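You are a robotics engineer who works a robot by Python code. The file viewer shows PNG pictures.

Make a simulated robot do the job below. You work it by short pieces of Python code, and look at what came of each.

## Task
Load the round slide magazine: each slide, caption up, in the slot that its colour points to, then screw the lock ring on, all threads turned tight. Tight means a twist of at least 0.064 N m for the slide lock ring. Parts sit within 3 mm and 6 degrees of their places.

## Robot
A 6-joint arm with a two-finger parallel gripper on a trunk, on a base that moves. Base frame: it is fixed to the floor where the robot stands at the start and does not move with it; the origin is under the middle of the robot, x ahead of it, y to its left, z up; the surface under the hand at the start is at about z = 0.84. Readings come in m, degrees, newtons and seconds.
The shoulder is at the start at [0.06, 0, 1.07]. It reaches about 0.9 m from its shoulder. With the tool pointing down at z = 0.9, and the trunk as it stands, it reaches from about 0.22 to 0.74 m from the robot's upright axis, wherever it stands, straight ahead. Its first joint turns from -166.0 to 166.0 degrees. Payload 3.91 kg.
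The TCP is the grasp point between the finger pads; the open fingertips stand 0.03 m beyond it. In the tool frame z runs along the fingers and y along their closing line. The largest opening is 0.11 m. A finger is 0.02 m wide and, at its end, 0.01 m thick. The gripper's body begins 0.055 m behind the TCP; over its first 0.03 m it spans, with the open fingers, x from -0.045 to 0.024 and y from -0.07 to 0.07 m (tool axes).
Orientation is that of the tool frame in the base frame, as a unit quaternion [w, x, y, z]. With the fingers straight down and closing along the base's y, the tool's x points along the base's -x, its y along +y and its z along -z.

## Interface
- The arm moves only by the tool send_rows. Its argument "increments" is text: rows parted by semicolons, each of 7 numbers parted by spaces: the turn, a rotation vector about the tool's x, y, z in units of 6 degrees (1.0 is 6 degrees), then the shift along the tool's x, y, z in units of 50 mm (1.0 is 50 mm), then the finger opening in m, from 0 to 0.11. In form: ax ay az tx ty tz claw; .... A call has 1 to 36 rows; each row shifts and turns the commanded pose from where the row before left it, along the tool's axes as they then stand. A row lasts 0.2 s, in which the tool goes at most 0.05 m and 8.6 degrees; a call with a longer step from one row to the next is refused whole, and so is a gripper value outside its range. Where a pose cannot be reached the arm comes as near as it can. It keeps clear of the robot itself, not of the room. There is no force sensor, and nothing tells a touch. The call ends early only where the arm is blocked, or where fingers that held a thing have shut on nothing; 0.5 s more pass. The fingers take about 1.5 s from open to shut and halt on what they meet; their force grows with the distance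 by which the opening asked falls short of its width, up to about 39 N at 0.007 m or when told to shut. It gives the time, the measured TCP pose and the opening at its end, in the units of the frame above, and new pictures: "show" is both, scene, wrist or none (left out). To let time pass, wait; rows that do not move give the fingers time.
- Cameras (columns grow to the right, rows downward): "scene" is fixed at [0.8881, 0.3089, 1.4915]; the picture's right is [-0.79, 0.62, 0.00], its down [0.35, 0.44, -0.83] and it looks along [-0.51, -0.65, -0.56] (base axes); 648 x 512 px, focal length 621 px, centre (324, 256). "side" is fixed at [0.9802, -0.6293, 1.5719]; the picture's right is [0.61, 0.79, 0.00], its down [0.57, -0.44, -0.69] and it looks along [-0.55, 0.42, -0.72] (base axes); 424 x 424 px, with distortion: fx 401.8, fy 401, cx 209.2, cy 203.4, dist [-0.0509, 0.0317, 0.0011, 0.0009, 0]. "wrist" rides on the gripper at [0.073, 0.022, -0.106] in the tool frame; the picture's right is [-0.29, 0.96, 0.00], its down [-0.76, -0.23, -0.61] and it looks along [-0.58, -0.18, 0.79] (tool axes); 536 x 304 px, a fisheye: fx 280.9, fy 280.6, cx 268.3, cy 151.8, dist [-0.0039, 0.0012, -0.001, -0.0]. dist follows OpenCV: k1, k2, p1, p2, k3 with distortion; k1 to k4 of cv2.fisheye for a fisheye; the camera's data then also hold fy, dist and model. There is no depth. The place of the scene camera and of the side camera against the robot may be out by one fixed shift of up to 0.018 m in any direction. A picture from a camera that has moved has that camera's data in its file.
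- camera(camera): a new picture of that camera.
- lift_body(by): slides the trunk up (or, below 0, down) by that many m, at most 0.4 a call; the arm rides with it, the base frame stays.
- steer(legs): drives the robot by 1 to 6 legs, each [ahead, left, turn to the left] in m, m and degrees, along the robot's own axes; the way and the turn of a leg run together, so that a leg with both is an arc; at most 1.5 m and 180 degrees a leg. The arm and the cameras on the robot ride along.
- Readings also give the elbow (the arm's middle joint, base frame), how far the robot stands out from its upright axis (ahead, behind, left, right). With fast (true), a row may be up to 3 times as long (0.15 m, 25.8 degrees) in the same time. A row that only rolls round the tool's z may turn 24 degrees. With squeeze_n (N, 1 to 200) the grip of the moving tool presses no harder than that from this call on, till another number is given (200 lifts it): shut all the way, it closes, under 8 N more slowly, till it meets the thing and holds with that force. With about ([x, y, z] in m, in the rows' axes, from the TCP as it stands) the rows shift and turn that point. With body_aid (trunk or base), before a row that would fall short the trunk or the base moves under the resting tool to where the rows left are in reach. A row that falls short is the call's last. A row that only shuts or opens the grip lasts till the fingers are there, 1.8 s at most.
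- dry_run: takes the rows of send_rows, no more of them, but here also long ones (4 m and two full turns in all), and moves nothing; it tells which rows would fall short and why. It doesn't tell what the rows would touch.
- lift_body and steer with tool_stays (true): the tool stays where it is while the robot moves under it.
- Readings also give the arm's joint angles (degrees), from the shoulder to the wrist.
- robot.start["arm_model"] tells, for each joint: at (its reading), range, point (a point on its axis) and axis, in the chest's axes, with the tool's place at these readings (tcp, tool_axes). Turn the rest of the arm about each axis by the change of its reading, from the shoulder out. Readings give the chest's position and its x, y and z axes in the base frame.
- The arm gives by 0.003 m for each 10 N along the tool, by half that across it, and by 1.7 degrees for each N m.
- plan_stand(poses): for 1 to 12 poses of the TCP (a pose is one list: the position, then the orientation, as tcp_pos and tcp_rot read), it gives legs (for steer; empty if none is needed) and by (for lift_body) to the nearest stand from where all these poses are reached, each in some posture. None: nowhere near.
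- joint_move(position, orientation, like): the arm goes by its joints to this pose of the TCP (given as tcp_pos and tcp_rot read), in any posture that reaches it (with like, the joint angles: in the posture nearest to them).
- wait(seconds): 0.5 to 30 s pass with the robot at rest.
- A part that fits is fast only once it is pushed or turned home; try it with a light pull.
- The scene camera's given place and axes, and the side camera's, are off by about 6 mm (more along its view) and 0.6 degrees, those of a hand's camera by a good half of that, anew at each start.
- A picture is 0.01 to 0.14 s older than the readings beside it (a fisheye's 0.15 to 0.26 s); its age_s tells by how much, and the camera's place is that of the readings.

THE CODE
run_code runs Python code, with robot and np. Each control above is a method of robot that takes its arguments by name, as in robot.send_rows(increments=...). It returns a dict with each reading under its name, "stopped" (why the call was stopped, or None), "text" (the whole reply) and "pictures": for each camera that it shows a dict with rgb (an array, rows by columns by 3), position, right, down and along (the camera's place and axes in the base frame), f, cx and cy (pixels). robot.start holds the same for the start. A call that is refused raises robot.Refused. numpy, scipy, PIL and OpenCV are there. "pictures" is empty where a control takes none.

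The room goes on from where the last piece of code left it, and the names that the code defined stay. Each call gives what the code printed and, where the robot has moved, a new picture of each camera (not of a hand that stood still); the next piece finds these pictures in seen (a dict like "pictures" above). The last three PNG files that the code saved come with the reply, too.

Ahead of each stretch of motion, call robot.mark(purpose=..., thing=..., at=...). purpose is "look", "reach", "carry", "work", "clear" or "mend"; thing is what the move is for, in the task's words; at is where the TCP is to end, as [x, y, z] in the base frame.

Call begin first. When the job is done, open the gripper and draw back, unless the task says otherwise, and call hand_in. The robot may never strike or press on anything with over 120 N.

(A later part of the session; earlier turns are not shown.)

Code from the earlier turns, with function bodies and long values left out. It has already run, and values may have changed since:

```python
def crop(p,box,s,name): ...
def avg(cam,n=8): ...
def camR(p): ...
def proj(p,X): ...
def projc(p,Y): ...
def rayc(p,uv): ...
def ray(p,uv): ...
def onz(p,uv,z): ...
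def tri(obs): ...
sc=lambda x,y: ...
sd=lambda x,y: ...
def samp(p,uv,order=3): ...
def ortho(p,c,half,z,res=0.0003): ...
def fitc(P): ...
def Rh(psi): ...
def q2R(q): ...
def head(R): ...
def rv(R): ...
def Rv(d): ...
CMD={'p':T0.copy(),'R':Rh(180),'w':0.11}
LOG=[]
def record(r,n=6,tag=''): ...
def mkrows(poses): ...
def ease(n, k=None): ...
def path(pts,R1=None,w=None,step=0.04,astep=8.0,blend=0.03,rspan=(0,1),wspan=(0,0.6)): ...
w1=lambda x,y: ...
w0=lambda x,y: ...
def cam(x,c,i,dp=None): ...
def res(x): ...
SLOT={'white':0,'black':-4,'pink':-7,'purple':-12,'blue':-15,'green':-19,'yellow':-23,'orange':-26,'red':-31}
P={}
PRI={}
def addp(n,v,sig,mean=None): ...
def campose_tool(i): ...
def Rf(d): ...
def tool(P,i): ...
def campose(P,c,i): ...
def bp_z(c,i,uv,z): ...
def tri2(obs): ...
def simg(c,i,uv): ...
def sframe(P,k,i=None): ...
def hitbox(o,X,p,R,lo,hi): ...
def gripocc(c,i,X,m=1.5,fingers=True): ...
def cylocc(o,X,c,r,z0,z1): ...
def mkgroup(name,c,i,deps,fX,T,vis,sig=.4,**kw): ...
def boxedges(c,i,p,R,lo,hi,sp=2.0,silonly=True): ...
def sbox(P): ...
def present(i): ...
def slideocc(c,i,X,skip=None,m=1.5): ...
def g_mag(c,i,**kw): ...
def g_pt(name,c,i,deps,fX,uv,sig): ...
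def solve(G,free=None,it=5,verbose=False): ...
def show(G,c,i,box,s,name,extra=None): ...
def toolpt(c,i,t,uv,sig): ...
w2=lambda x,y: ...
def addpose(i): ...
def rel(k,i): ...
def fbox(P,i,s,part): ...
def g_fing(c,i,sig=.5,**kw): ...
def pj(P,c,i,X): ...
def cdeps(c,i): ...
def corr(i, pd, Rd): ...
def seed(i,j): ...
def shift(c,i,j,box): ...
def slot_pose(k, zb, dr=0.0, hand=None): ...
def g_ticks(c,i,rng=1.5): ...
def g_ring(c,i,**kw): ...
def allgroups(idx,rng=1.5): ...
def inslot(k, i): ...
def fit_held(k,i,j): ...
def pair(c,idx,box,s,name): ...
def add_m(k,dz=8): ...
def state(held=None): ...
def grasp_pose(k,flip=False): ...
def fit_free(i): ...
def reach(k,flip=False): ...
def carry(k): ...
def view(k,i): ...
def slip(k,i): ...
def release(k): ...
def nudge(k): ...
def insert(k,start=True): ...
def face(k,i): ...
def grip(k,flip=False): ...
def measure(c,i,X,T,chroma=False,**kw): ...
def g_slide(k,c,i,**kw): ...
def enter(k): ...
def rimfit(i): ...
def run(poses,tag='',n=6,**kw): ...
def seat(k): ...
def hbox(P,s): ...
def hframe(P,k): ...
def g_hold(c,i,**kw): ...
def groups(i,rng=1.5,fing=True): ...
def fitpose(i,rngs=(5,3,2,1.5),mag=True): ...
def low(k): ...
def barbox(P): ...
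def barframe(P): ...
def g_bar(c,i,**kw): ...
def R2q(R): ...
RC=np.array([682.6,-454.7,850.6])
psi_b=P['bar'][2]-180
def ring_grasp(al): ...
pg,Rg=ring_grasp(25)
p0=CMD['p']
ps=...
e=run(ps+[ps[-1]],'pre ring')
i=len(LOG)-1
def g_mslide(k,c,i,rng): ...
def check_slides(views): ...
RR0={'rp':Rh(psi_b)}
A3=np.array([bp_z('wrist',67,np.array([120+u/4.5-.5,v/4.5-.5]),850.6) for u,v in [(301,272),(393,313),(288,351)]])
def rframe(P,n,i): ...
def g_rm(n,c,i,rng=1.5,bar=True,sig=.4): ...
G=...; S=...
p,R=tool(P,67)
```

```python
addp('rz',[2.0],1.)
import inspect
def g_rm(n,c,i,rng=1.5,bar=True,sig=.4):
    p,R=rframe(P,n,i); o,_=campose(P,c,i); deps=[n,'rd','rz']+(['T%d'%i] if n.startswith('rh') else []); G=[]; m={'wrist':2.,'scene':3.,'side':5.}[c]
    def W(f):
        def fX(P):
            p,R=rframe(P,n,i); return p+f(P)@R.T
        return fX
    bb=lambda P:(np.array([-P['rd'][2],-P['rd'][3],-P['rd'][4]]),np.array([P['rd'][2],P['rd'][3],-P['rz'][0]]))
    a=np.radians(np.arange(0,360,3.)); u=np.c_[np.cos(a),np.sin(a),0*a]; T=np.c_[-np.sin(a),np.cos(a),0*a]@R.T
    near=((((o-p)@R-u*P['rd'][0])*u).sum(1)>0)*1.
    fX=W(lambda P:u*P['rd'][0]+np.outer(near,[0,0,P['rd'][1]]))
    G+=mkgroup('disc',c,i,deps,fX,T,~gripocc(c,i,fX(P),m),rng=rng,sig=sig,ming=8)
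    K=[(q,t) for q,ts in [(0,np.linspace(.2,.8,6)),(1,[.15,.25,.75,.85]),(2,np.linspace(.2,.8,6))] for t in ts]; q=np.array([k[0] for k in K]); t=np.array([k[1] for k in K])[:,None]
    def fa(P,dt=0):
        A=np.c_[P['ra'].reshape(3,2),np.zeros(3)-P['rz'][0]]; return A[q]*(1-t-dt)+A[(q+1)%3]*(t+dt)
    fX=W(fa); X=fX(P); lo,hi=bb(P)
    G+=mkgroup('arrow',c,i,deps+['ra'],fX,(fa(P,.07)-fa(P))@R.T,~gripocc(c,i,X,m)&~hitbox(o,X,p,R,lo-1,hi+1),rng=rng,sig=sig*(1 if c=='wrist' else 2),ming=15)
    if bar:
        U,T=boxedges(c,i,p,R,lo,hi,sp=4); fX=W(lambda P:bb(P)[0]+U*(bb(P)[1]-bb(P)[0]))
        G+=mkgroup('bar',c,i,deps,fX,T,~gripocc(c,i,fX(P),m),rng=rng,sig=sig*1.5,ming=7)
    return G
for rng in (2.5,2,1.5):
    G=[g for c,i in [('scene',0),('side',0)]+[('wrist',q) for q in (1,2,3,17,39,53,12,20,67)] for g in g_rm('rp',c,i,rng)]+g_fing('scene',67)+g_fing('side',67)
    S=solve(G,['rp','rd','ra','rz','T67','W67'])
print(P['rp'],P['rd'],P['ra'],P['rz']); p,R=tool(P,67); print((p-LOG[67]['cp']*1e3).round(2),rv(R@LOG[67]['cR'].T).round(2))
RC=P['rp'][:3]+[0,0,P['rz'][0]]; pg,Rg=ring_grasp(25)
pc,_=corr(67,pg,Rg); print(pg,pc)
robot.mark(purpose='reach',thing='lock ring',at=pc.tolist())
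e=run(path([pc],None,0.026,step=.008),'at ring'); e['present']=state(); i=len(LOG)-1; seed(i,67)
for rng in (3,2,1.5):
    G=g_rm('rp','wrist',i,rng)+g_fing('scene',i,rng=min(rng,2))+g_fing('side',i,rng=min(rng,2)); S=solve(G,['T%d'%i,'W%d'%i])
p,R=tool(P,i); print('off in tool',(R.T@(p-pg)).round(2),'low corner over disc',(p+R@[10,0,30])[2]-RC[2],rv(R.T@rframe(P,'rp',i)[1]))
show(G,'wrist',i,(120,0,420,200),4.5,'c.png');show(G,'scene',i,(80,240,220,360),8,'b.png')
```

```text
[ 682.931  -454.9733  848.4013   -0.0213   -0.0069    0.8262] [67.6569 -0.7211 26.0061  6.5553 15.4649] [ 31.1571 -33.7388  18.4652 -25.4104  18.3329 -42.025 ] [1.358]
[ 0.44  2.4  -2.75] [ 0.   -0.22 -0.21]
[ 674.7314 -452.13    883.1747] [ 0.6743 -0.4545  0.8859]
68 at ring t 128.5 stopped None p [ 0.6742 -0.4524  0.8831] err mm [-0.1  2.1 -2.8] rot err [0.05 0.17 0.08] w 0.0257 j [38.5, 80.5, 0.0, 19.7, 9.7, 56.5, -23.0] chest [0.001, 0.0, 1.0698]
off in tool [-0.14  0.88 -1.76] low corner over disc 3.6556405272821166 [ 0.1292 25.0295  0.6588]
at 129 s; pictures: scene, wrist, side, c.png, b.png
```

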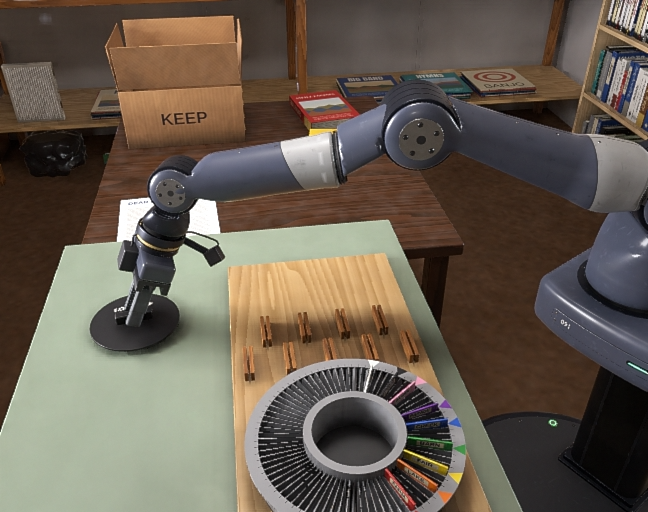

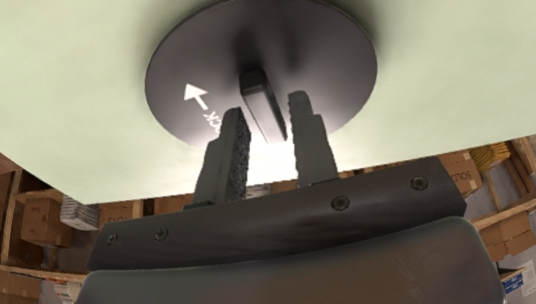

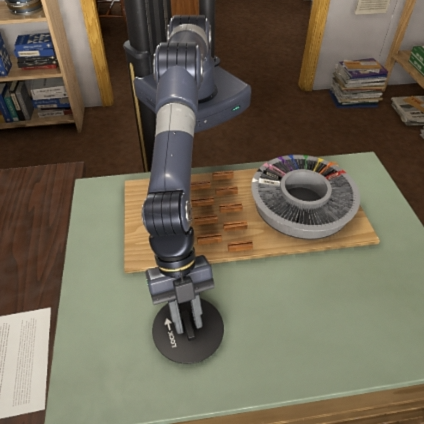

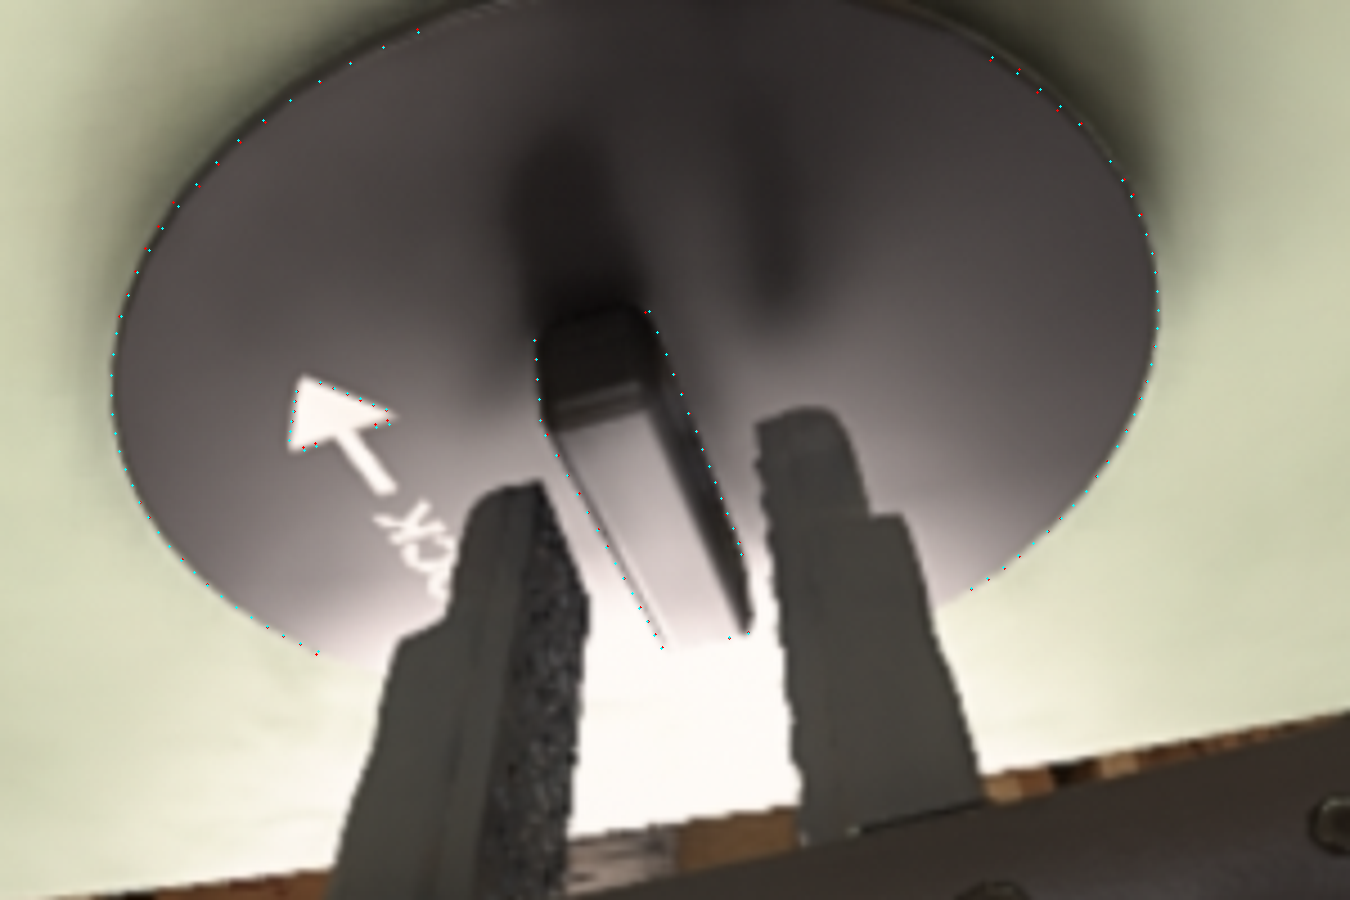

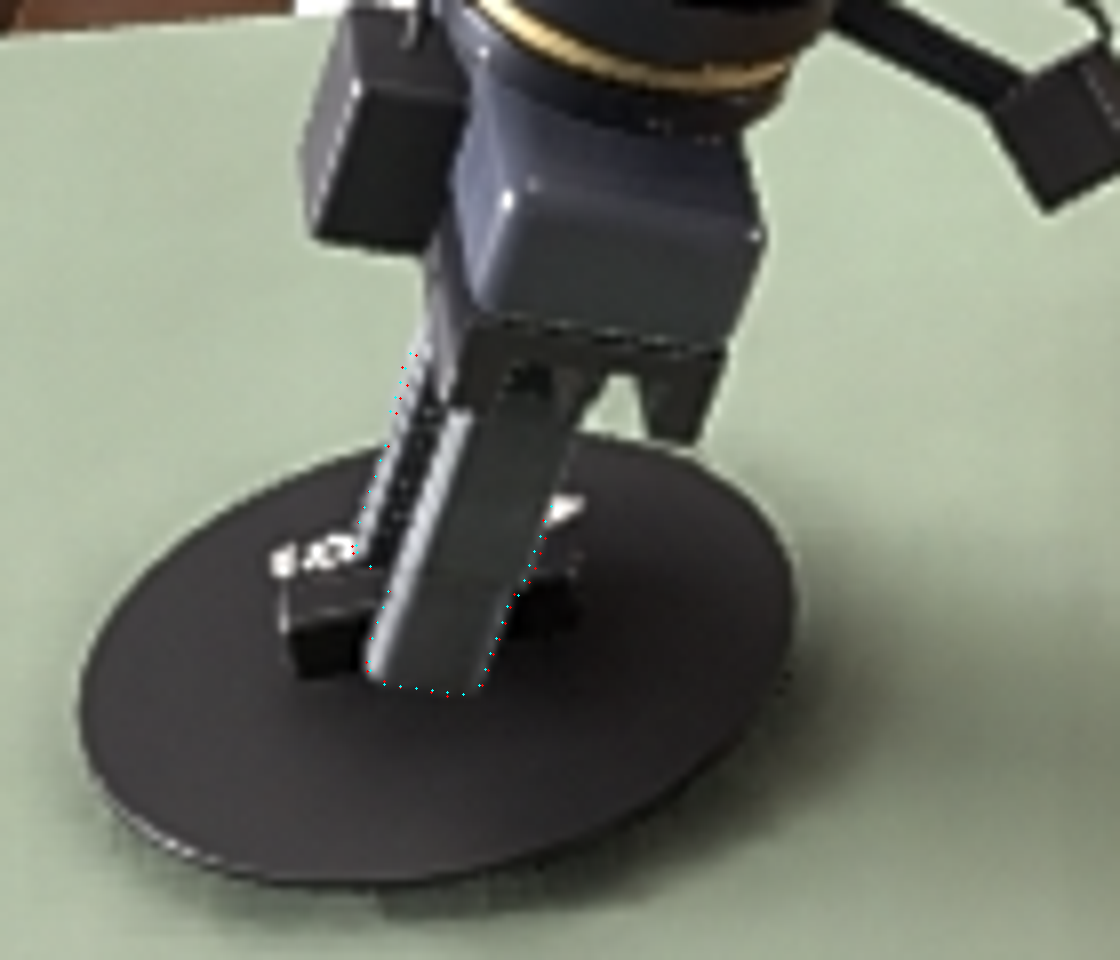

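```python
pc=CMD['p']+CMD['R']@[0,-.0007,.0008]
e=run([(pc,CMD['R'],.02),(pc,CMD['R'],0.)],'close ring',squeeze_n=32); e['present']=state(); i=len(LOG)-1; seed(i,i-1)
for _ in range(2):
    G=g_fing('scene',i,rng=2)+g_fing('side',i,rng=2); PRI['T%d'%i]=(P['T%d'%i].copy(),np.array([.7]*3+[.15]*3)); solve(G,['T%d'%i,'W%d'%i])
p,R=tool(P,i); q,Q=rframe(P,'rp',i); RR0['rh']=Rv([0,25,0]); addp('rh',[*(R.T@(q-p)),0,0,0],[1,.5,1,.4,.5,.4]); print(P['rh'])
for rng in (3,2,1.5):
    G=g_rm('rh','wrist',i,rng)+g_rm('rh','scene',i,min(rng,2))+g_rm('rh','side',i,min(rng,2))+g_fing('scene',i)+g_fing('side',i); S=solve(G,['rh','T%d'%i])
print(P['rh'],S['rh'],rframe(P,'rh',i)[0]); LOG[i]['G']=G
show(G,'wrist',i,(120,0,420,200),4.5,'c.png')
def ring2tool(c,psi):
    R=Rh(psi)@Rv([0,-25,0]); return (np.array(c)-R@P['rh'][:3])/1e3,R
c0=CMD['p']*1e3+CMD['R']@P['rh'][:3]; HUB=P['mag'][:3]+[0,0,P['md'][4]]; cH=HUB+[0,0,24]-[-.2,.8,-.7]
def ringpath(pts,psi0,psi1,n,span,blend=35):
    sv=dict(CMD); CMD['p']=np.array(pts[0])/1e3
    dense=np.array([pts[0]]+[q[0]*1e3 for q in path([np.array(x)/1e3 for x in pts[1:]],step=.009,blend=blend/1e3)]); CMD.update(sv)
    L=np.r_[0,np.cumsum(np.linalg.norm(np.diff(dense,axis=0),axis=1))]; u=ease(n,4); ur=np.clip((u-span[0])/(span[1]-span[0]),0,1)
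    return [(*ring2tool([np.interp(a*L[-1],L,dense[:,k]) for k in range(3)],psi0+(psi1-psi0)*b),0.) for a,b in zip(u,ur)]
PSI1=338.
ps=ringpath([c0,c0+[0,0,45],[c0[0]-30,c0[1]+70,955],[cH[0],cH[1],960],cH],psi_b,PSI1,31,(.13,.97))
print([int(np.linalg.norm(p*1e3-205*R[:,2]-[60,0,1070])) for p,R,w in ps]); s=mkrows(ps)[0]; A=np.array([[float(v) for v in r.split()] for r in s.split(';')]); print(np.linalg.norm(A[:,:3],axis=1).max()*6,np.linalg.norm(A[:,3:6],axis=1).max()*50)
print(robot.dry_run(increments=s)['text'])
```

```text
69 close ring t 129.6 stopped None p [ 0.6736 -0.4539  0.8841] err mm [-0.8  1.4 -1.1] rot err [-0.06  0.19  0.1 ] w 0.013 j [38.6, 80.8, 0.0, 19.1, 9.6, 56.9, -23.0] chest [0.0009, 0.0, 1.0698]
[ 6.4841 -0.021  36.3978  0.      0.      0.    ]
[ 5.9203 -0.1763 35.2685 -0.0036 -0.0462  0.3494] [0.0642 0.0572 0.0885 0.0757 0.1086 0.1728] [ 682.908  -455.2128  848.5444]
[682, 682, 682, 680, 673, 664, 659, 655, 651, 648, 645, 643, 641, 640, 640, 640, 640, 640, 639, 639, 639, 638, 637, 636, 634, 633, 630, 628, 626, 625, 625]
7.80973312063863 19.497927075717563
every row is in reach
at 130 s; pictures: scene, wrist, side, c.png
```

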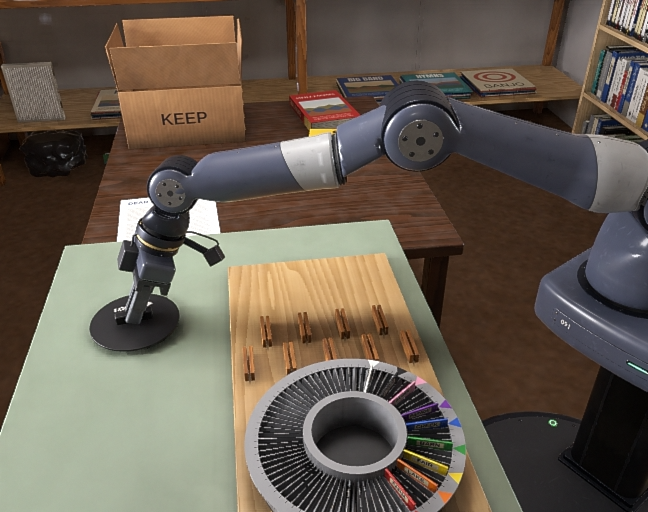

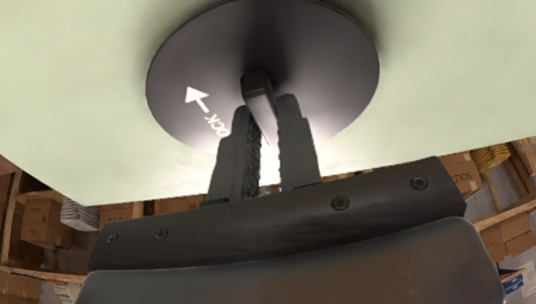

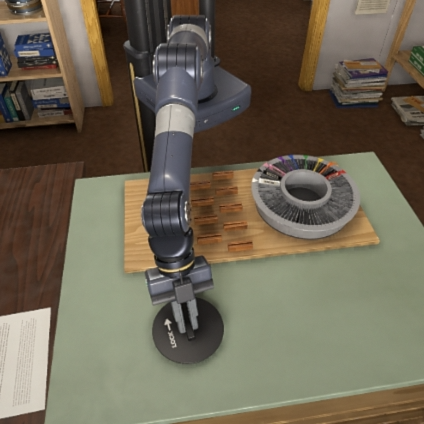

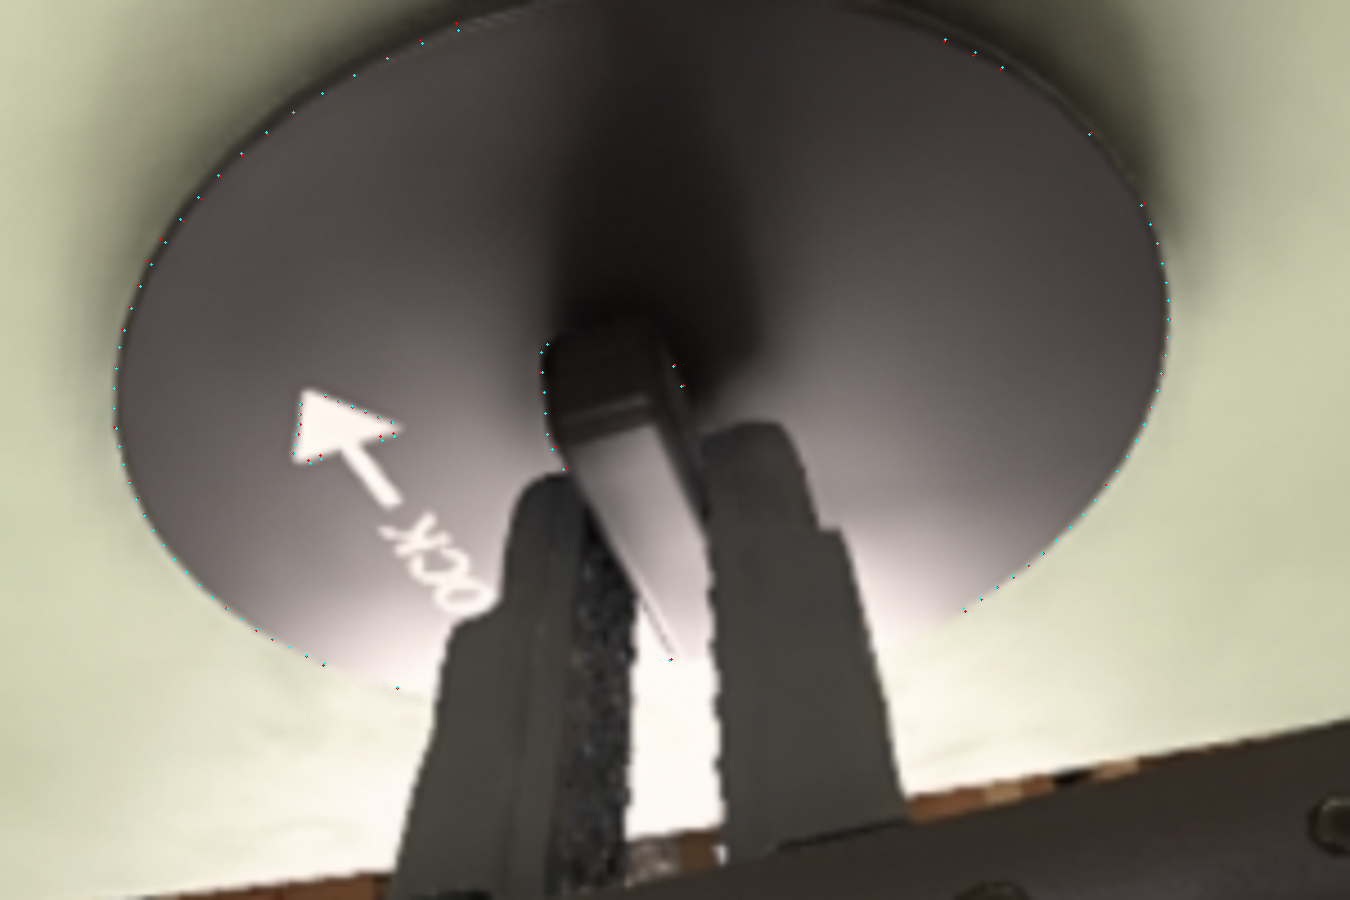

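```python
robot.mark(purpose='carry',thing='lock ring',at=ring2tool(HUB+[0,0,10],PSI1)[0].tolist())
e=run(ps+[ps[-1]],'hover ring'); e['present']=state(); i=len(LOG)-1; addpose(i)
P['T%d'%i]=np.r_[e['cp']*1e3+[0,.7,-1]-e['bp'],0,0,0]
def g_mag_r(c,i,n,rng):
    o,_=campose(P,c,i); q,_=rframe(P,n,i); G=[]
    for g in g_mag(c,i,rng=rng,sig=.4*max(1,rng/1.5))+(g_ticks_all(c,i) if rng<=2 else []):
        X=g['fX'](P)[g['idx']]; keep=~cylocc(o,X,q[:2],71,q[2]-3,q[2]+2)&~cylocc(o,X,q[:2],52,q[2]-16,q[2])
        if g['name'] in('circ2','circ3') or keep.sum()<3: continue
        g['fn']=lambda P,f=g['fn'],keep=keep:f(P)[keep]; g['m']=g['m'][keep]; g['idx']=g['idx'][keep]; G.append(g)
    return G
def g_ticks_all(c,i,rng=1.5):
    K=np.array([(s,r) for s in range(-60,20) if s not in SLOT.values() for r in (1.8,3.)])
    return g_ticks(c,i,rng)
def fit_ring(i,n='rh',rngs=(4,3,2,1.5,1.5)):
    for rng in rngs:
        G=g_mag_r('wrist',i,n,rng)+g_rm(n,'wrist',i,rng)+g_rm(n,'scene',i,min(rng,2.5))+g_rm(n,'side',i,min(rng,2))+g_fing('scene',i,rng=min(rng,2))+g_fing('side',i,rng=min(rng,2))
        S=solve(G,[n,'T%d'%i,'W%d'%i],it=4)
    e=LOG[i]; e['G']=G; p,R=tool(P,i); q,Q=rframe(P,n,i)
    print('true-cmd',(p-e['cp']*1e3).round(2),rv(R@e['cR'].T).round(2),'in hand',P[n].round(2)); print('ring-hub',(q-HUB).round(2),'head',round(head(Q),2),'tilt',np.degrees(Q[:2,2]).round(2))
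    show(G,'wrist',i,(40,0,500,220),3,'c.png');show(G,'scene',i,(235,330,475,512),5,'b.png');show(G,'side',i,(240,130,380,250),8,'a.png'); e['ring']=(q,Q); return q,Q
PRI['rh']=(P['rh'].copy(),np.array([.5,.2,.5,.2,1.,.2]))
fit_ring(i)
```

```text
70 hover ring t 136.9 stopped None p [ 0.5943 -0.0494  0.9647] err mm [ 0.3  1.1 -2.2] rot err [ 0.19 -0.1   0.05] w 0.013 j [7.6, 60.8, 0.0, 45.2, 6.2, 98.1, -166.0] chest [0.0027, 0.0005, 1.0696]
true-cmd [-0.76  1.24 -0.73] [ 0.11  0.03 -0.08] in hand [ 6.09 -0.08 35.32  0.13 -0.22  0.26]
ring-hub [-0.49  0.37 23.86] head 337.66 tilt [-0.19  0.31]
at 137 s; pictures: scene, wrist, side, c.png, b.png, a.png
```

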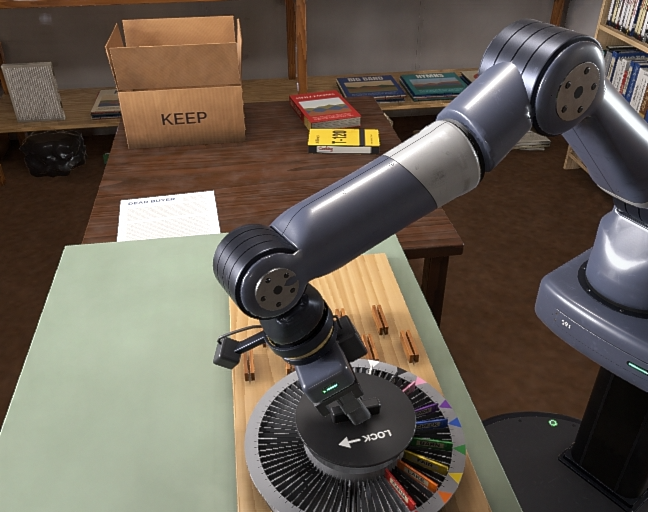

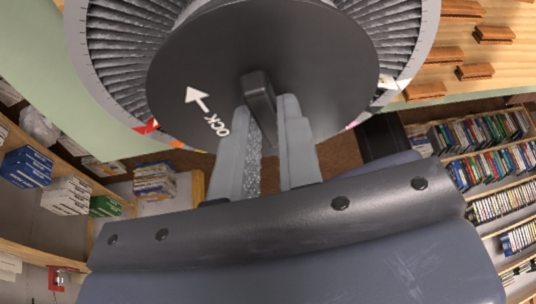

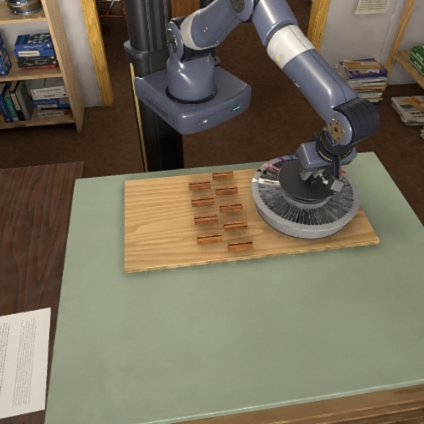

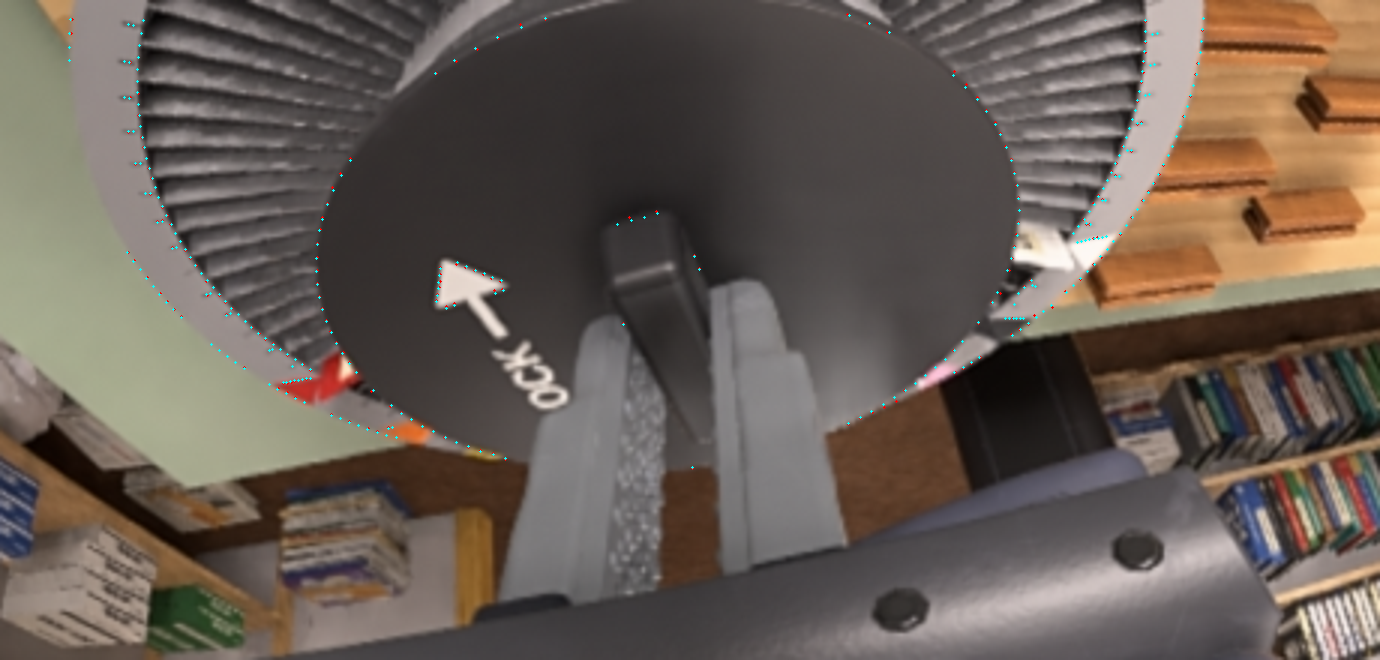

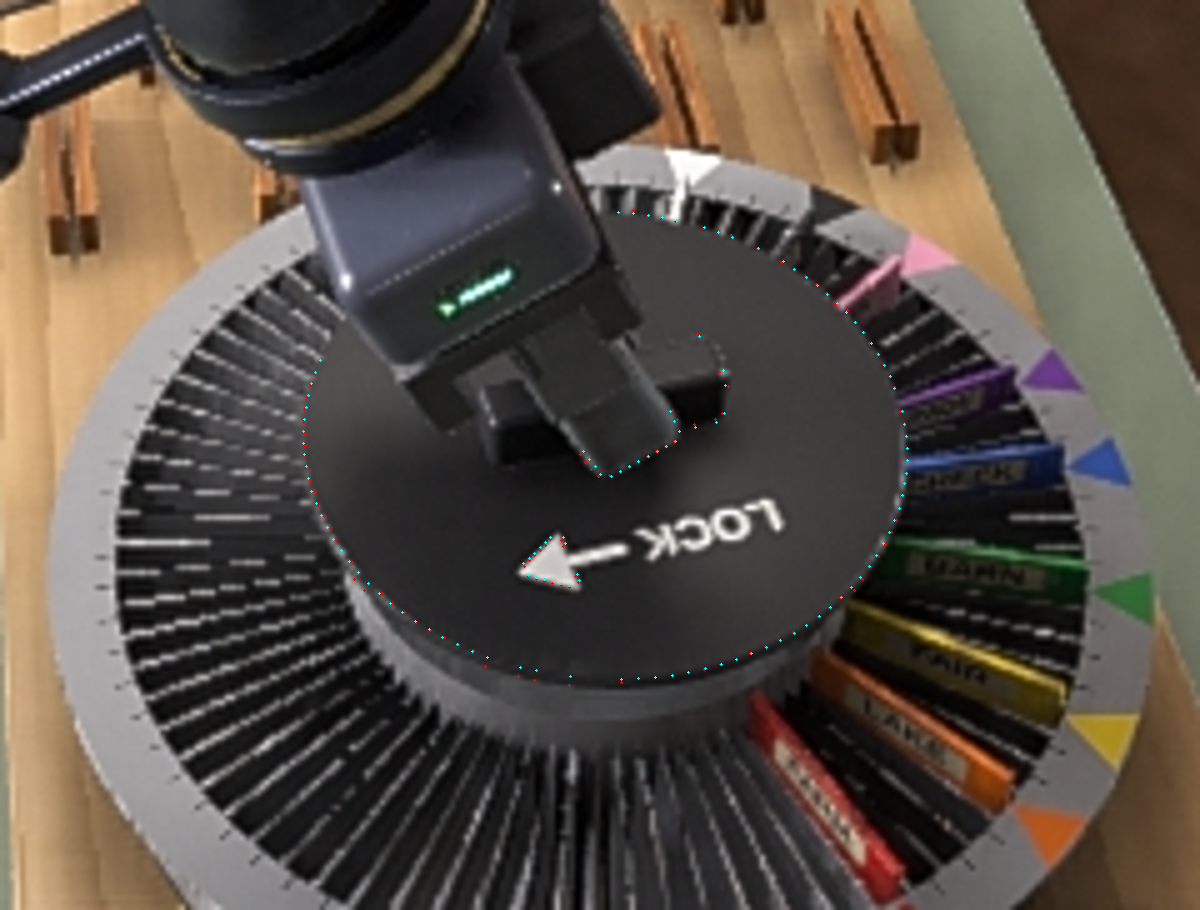

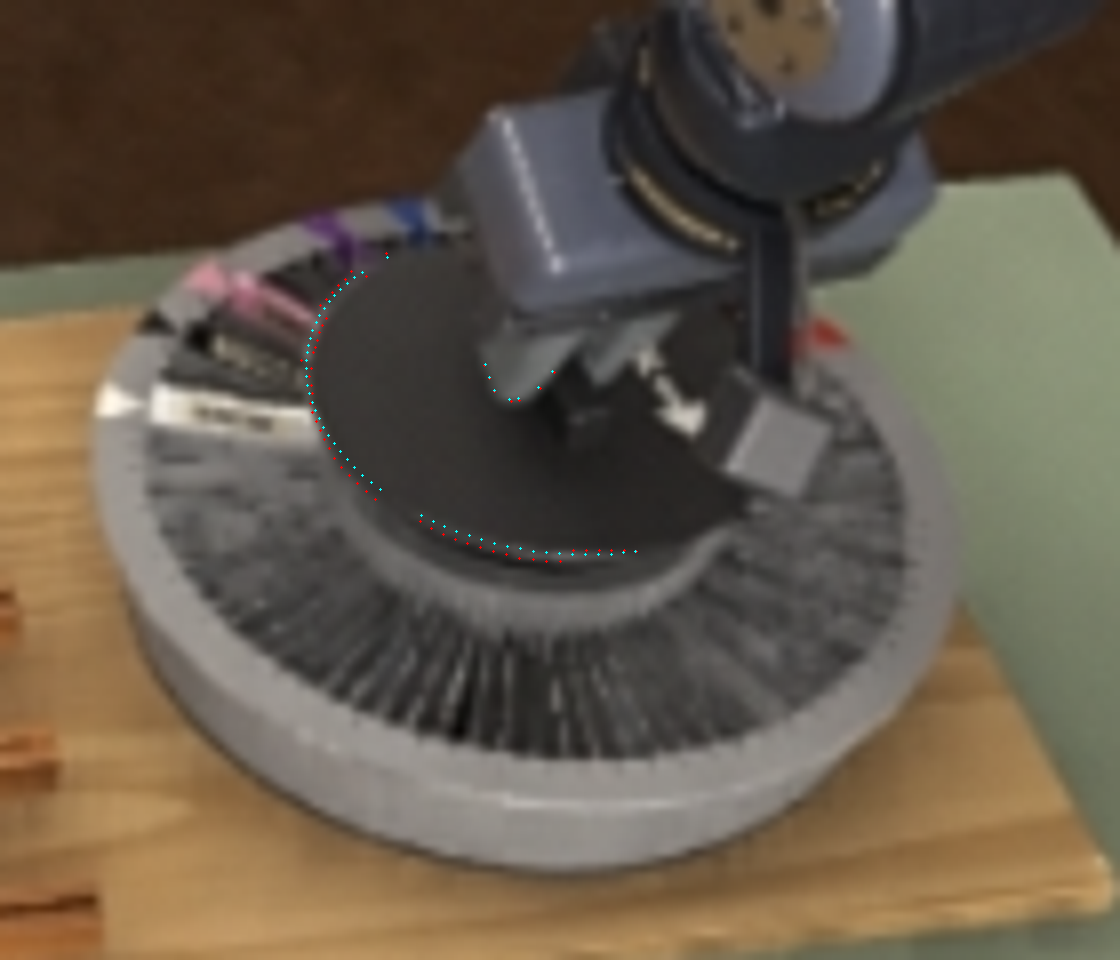

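```python
def ring_move(d,tag,step=.005,R=None):
    i=len(LOG)-1; ps=path([CMD['p']+np.array(d)/1e3],R,0.,step=step); e=run(ps+[ps[-1]],tag); e['present']=state(); seed(i+1,i); return fit_ring(i+1)
ring_move([.4,-.3,-13],'set ring')
```

```text
71 set ring t 138.1 stopped None p [ 0.5954 -0.0495  0.9517] err mm [ 1.   1.3 -2.2] rot err [ 0.1   0.16 -0.07] w 0.013 j [7.7, 61.8, 0.0, 45.6, 6.1, 96.8, -166.2] chest [0.0027, 0.0005, 1.0697]
true-cmd [-0.79  0.95 -1.42] [ 0.14 -0.   -0.14] in hand [ 6.05 -0.06 35.33  0.2  -0.23  0.23]
ring-hub [-0.14 -0.19 10.18] head 337.63 tilt [-0.13  0.42]
at 138 s; pictures: scene, wrist, side, c.png, b.png, a.png
```

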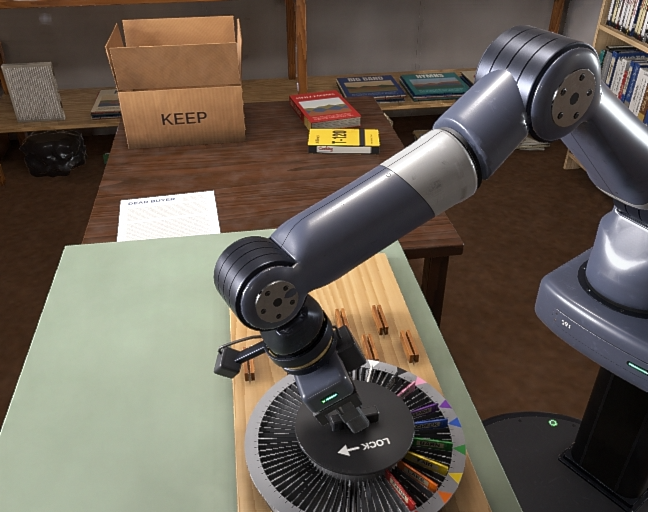

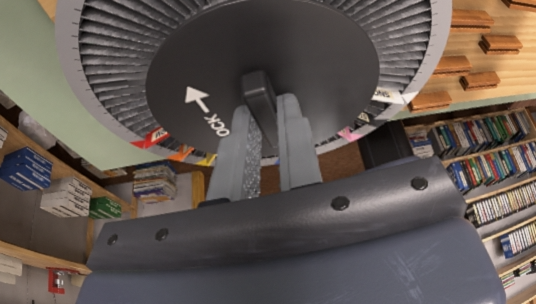

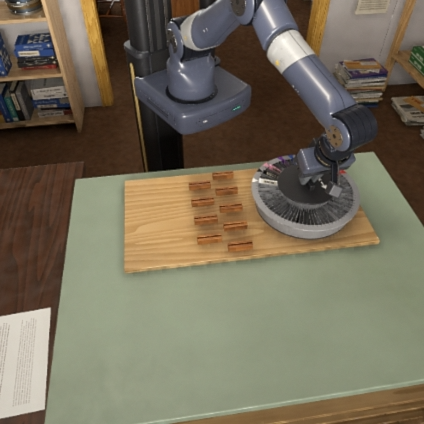

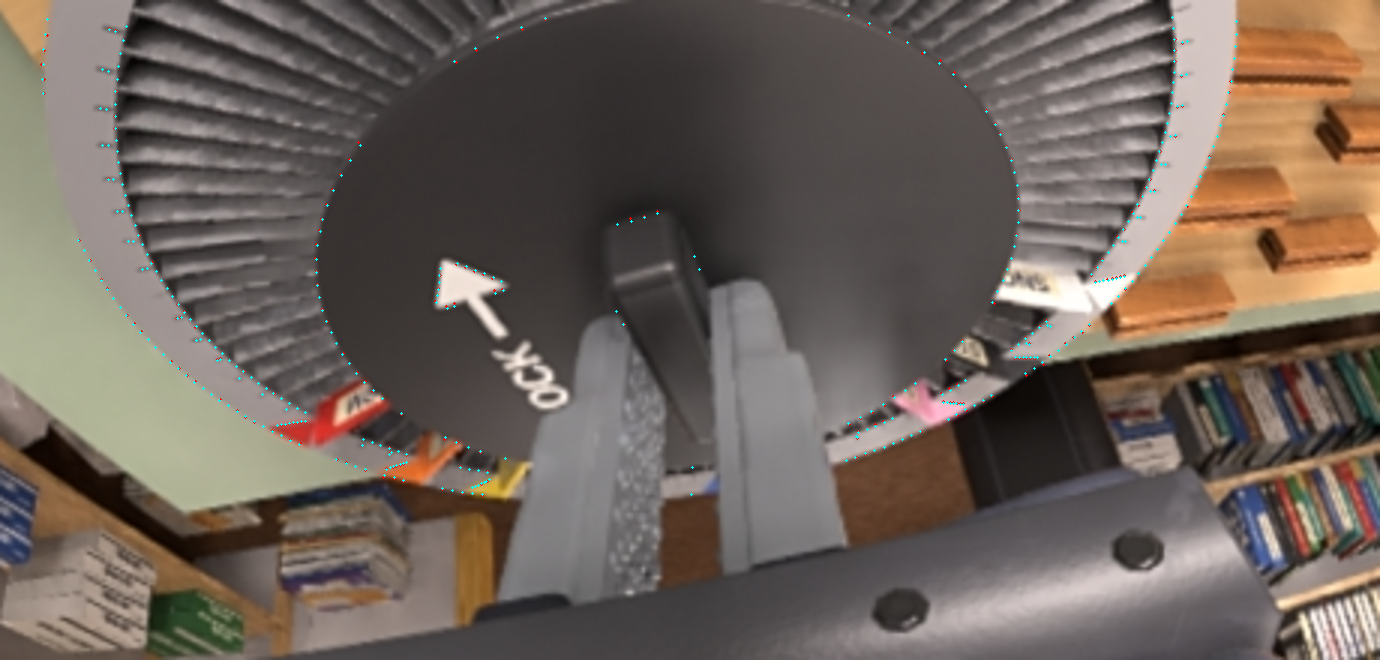

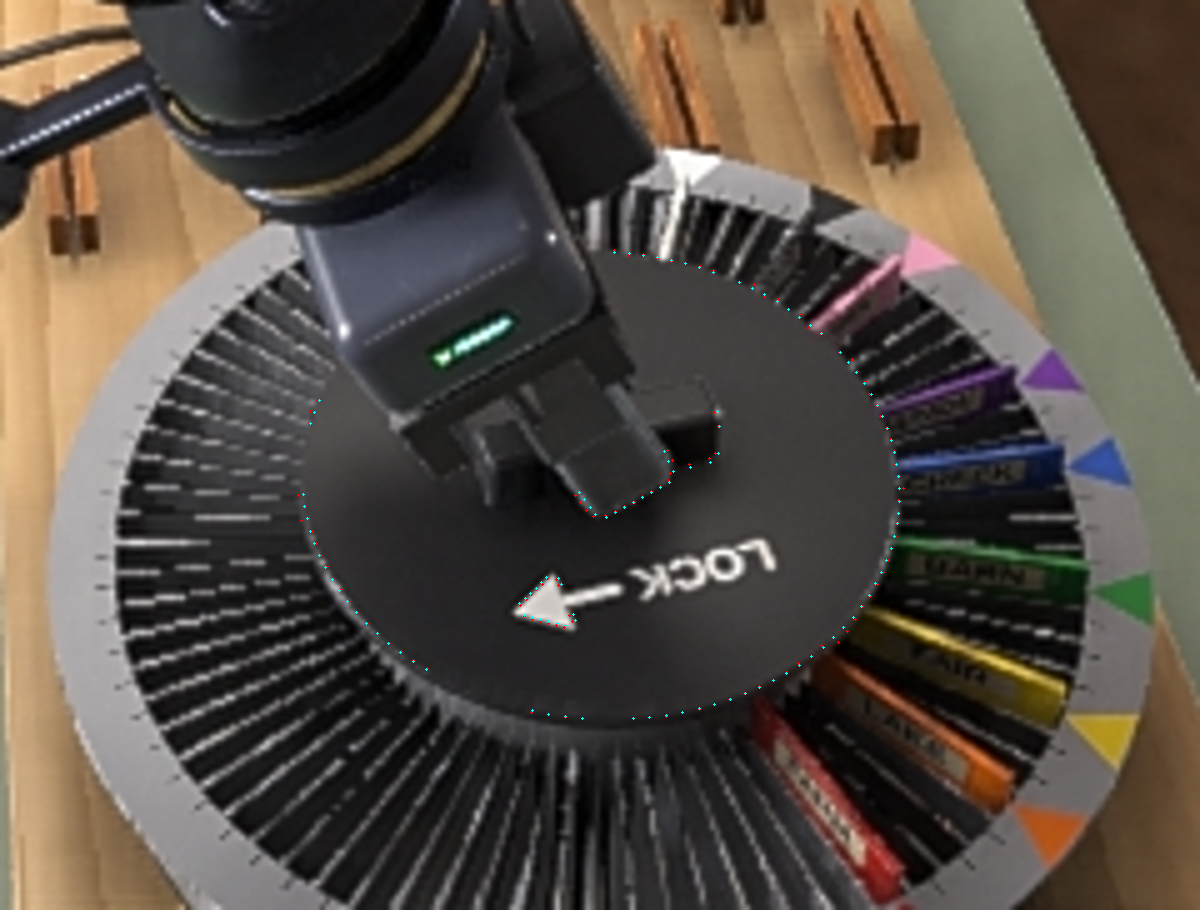

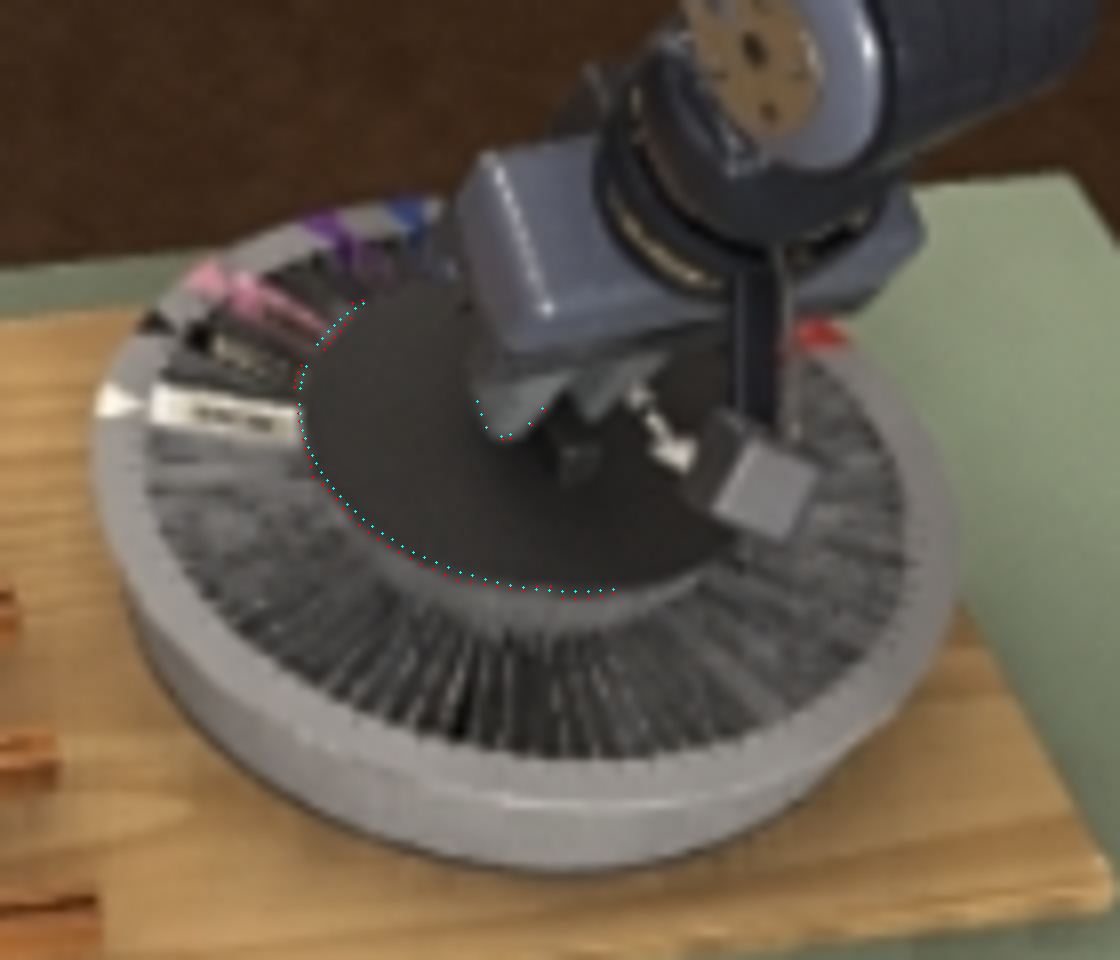

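```python
ring_move([.1,.1,-5.5],'set ring',step=.003)
```

```text
72 set ring t 138.8 stopped None p [ 0.594  -0.0493  0.9492] err mm [-0.5  1.4  0.8] rot err [ 0.1   0.16 -0.07] w 0.013 j [7.6, 62.1, 0.0, 45.7, 6.2, 96.3, -166.2] chest [0.0025, 0.0006, 1.0698]
true-cmd [-0.81  1.15  0.1 ] [ 0.1   0.05 -0.09] in hand [ 6.33 -0.05 35.44  0.18 -0.78  0.15]
ring-hub [ 0.1  -0.01  5.98] head 337.76 tilt [-0.71  0.56]
at 139 s; pictures: scene, wrist, side, c.png, b.png, a.png
```

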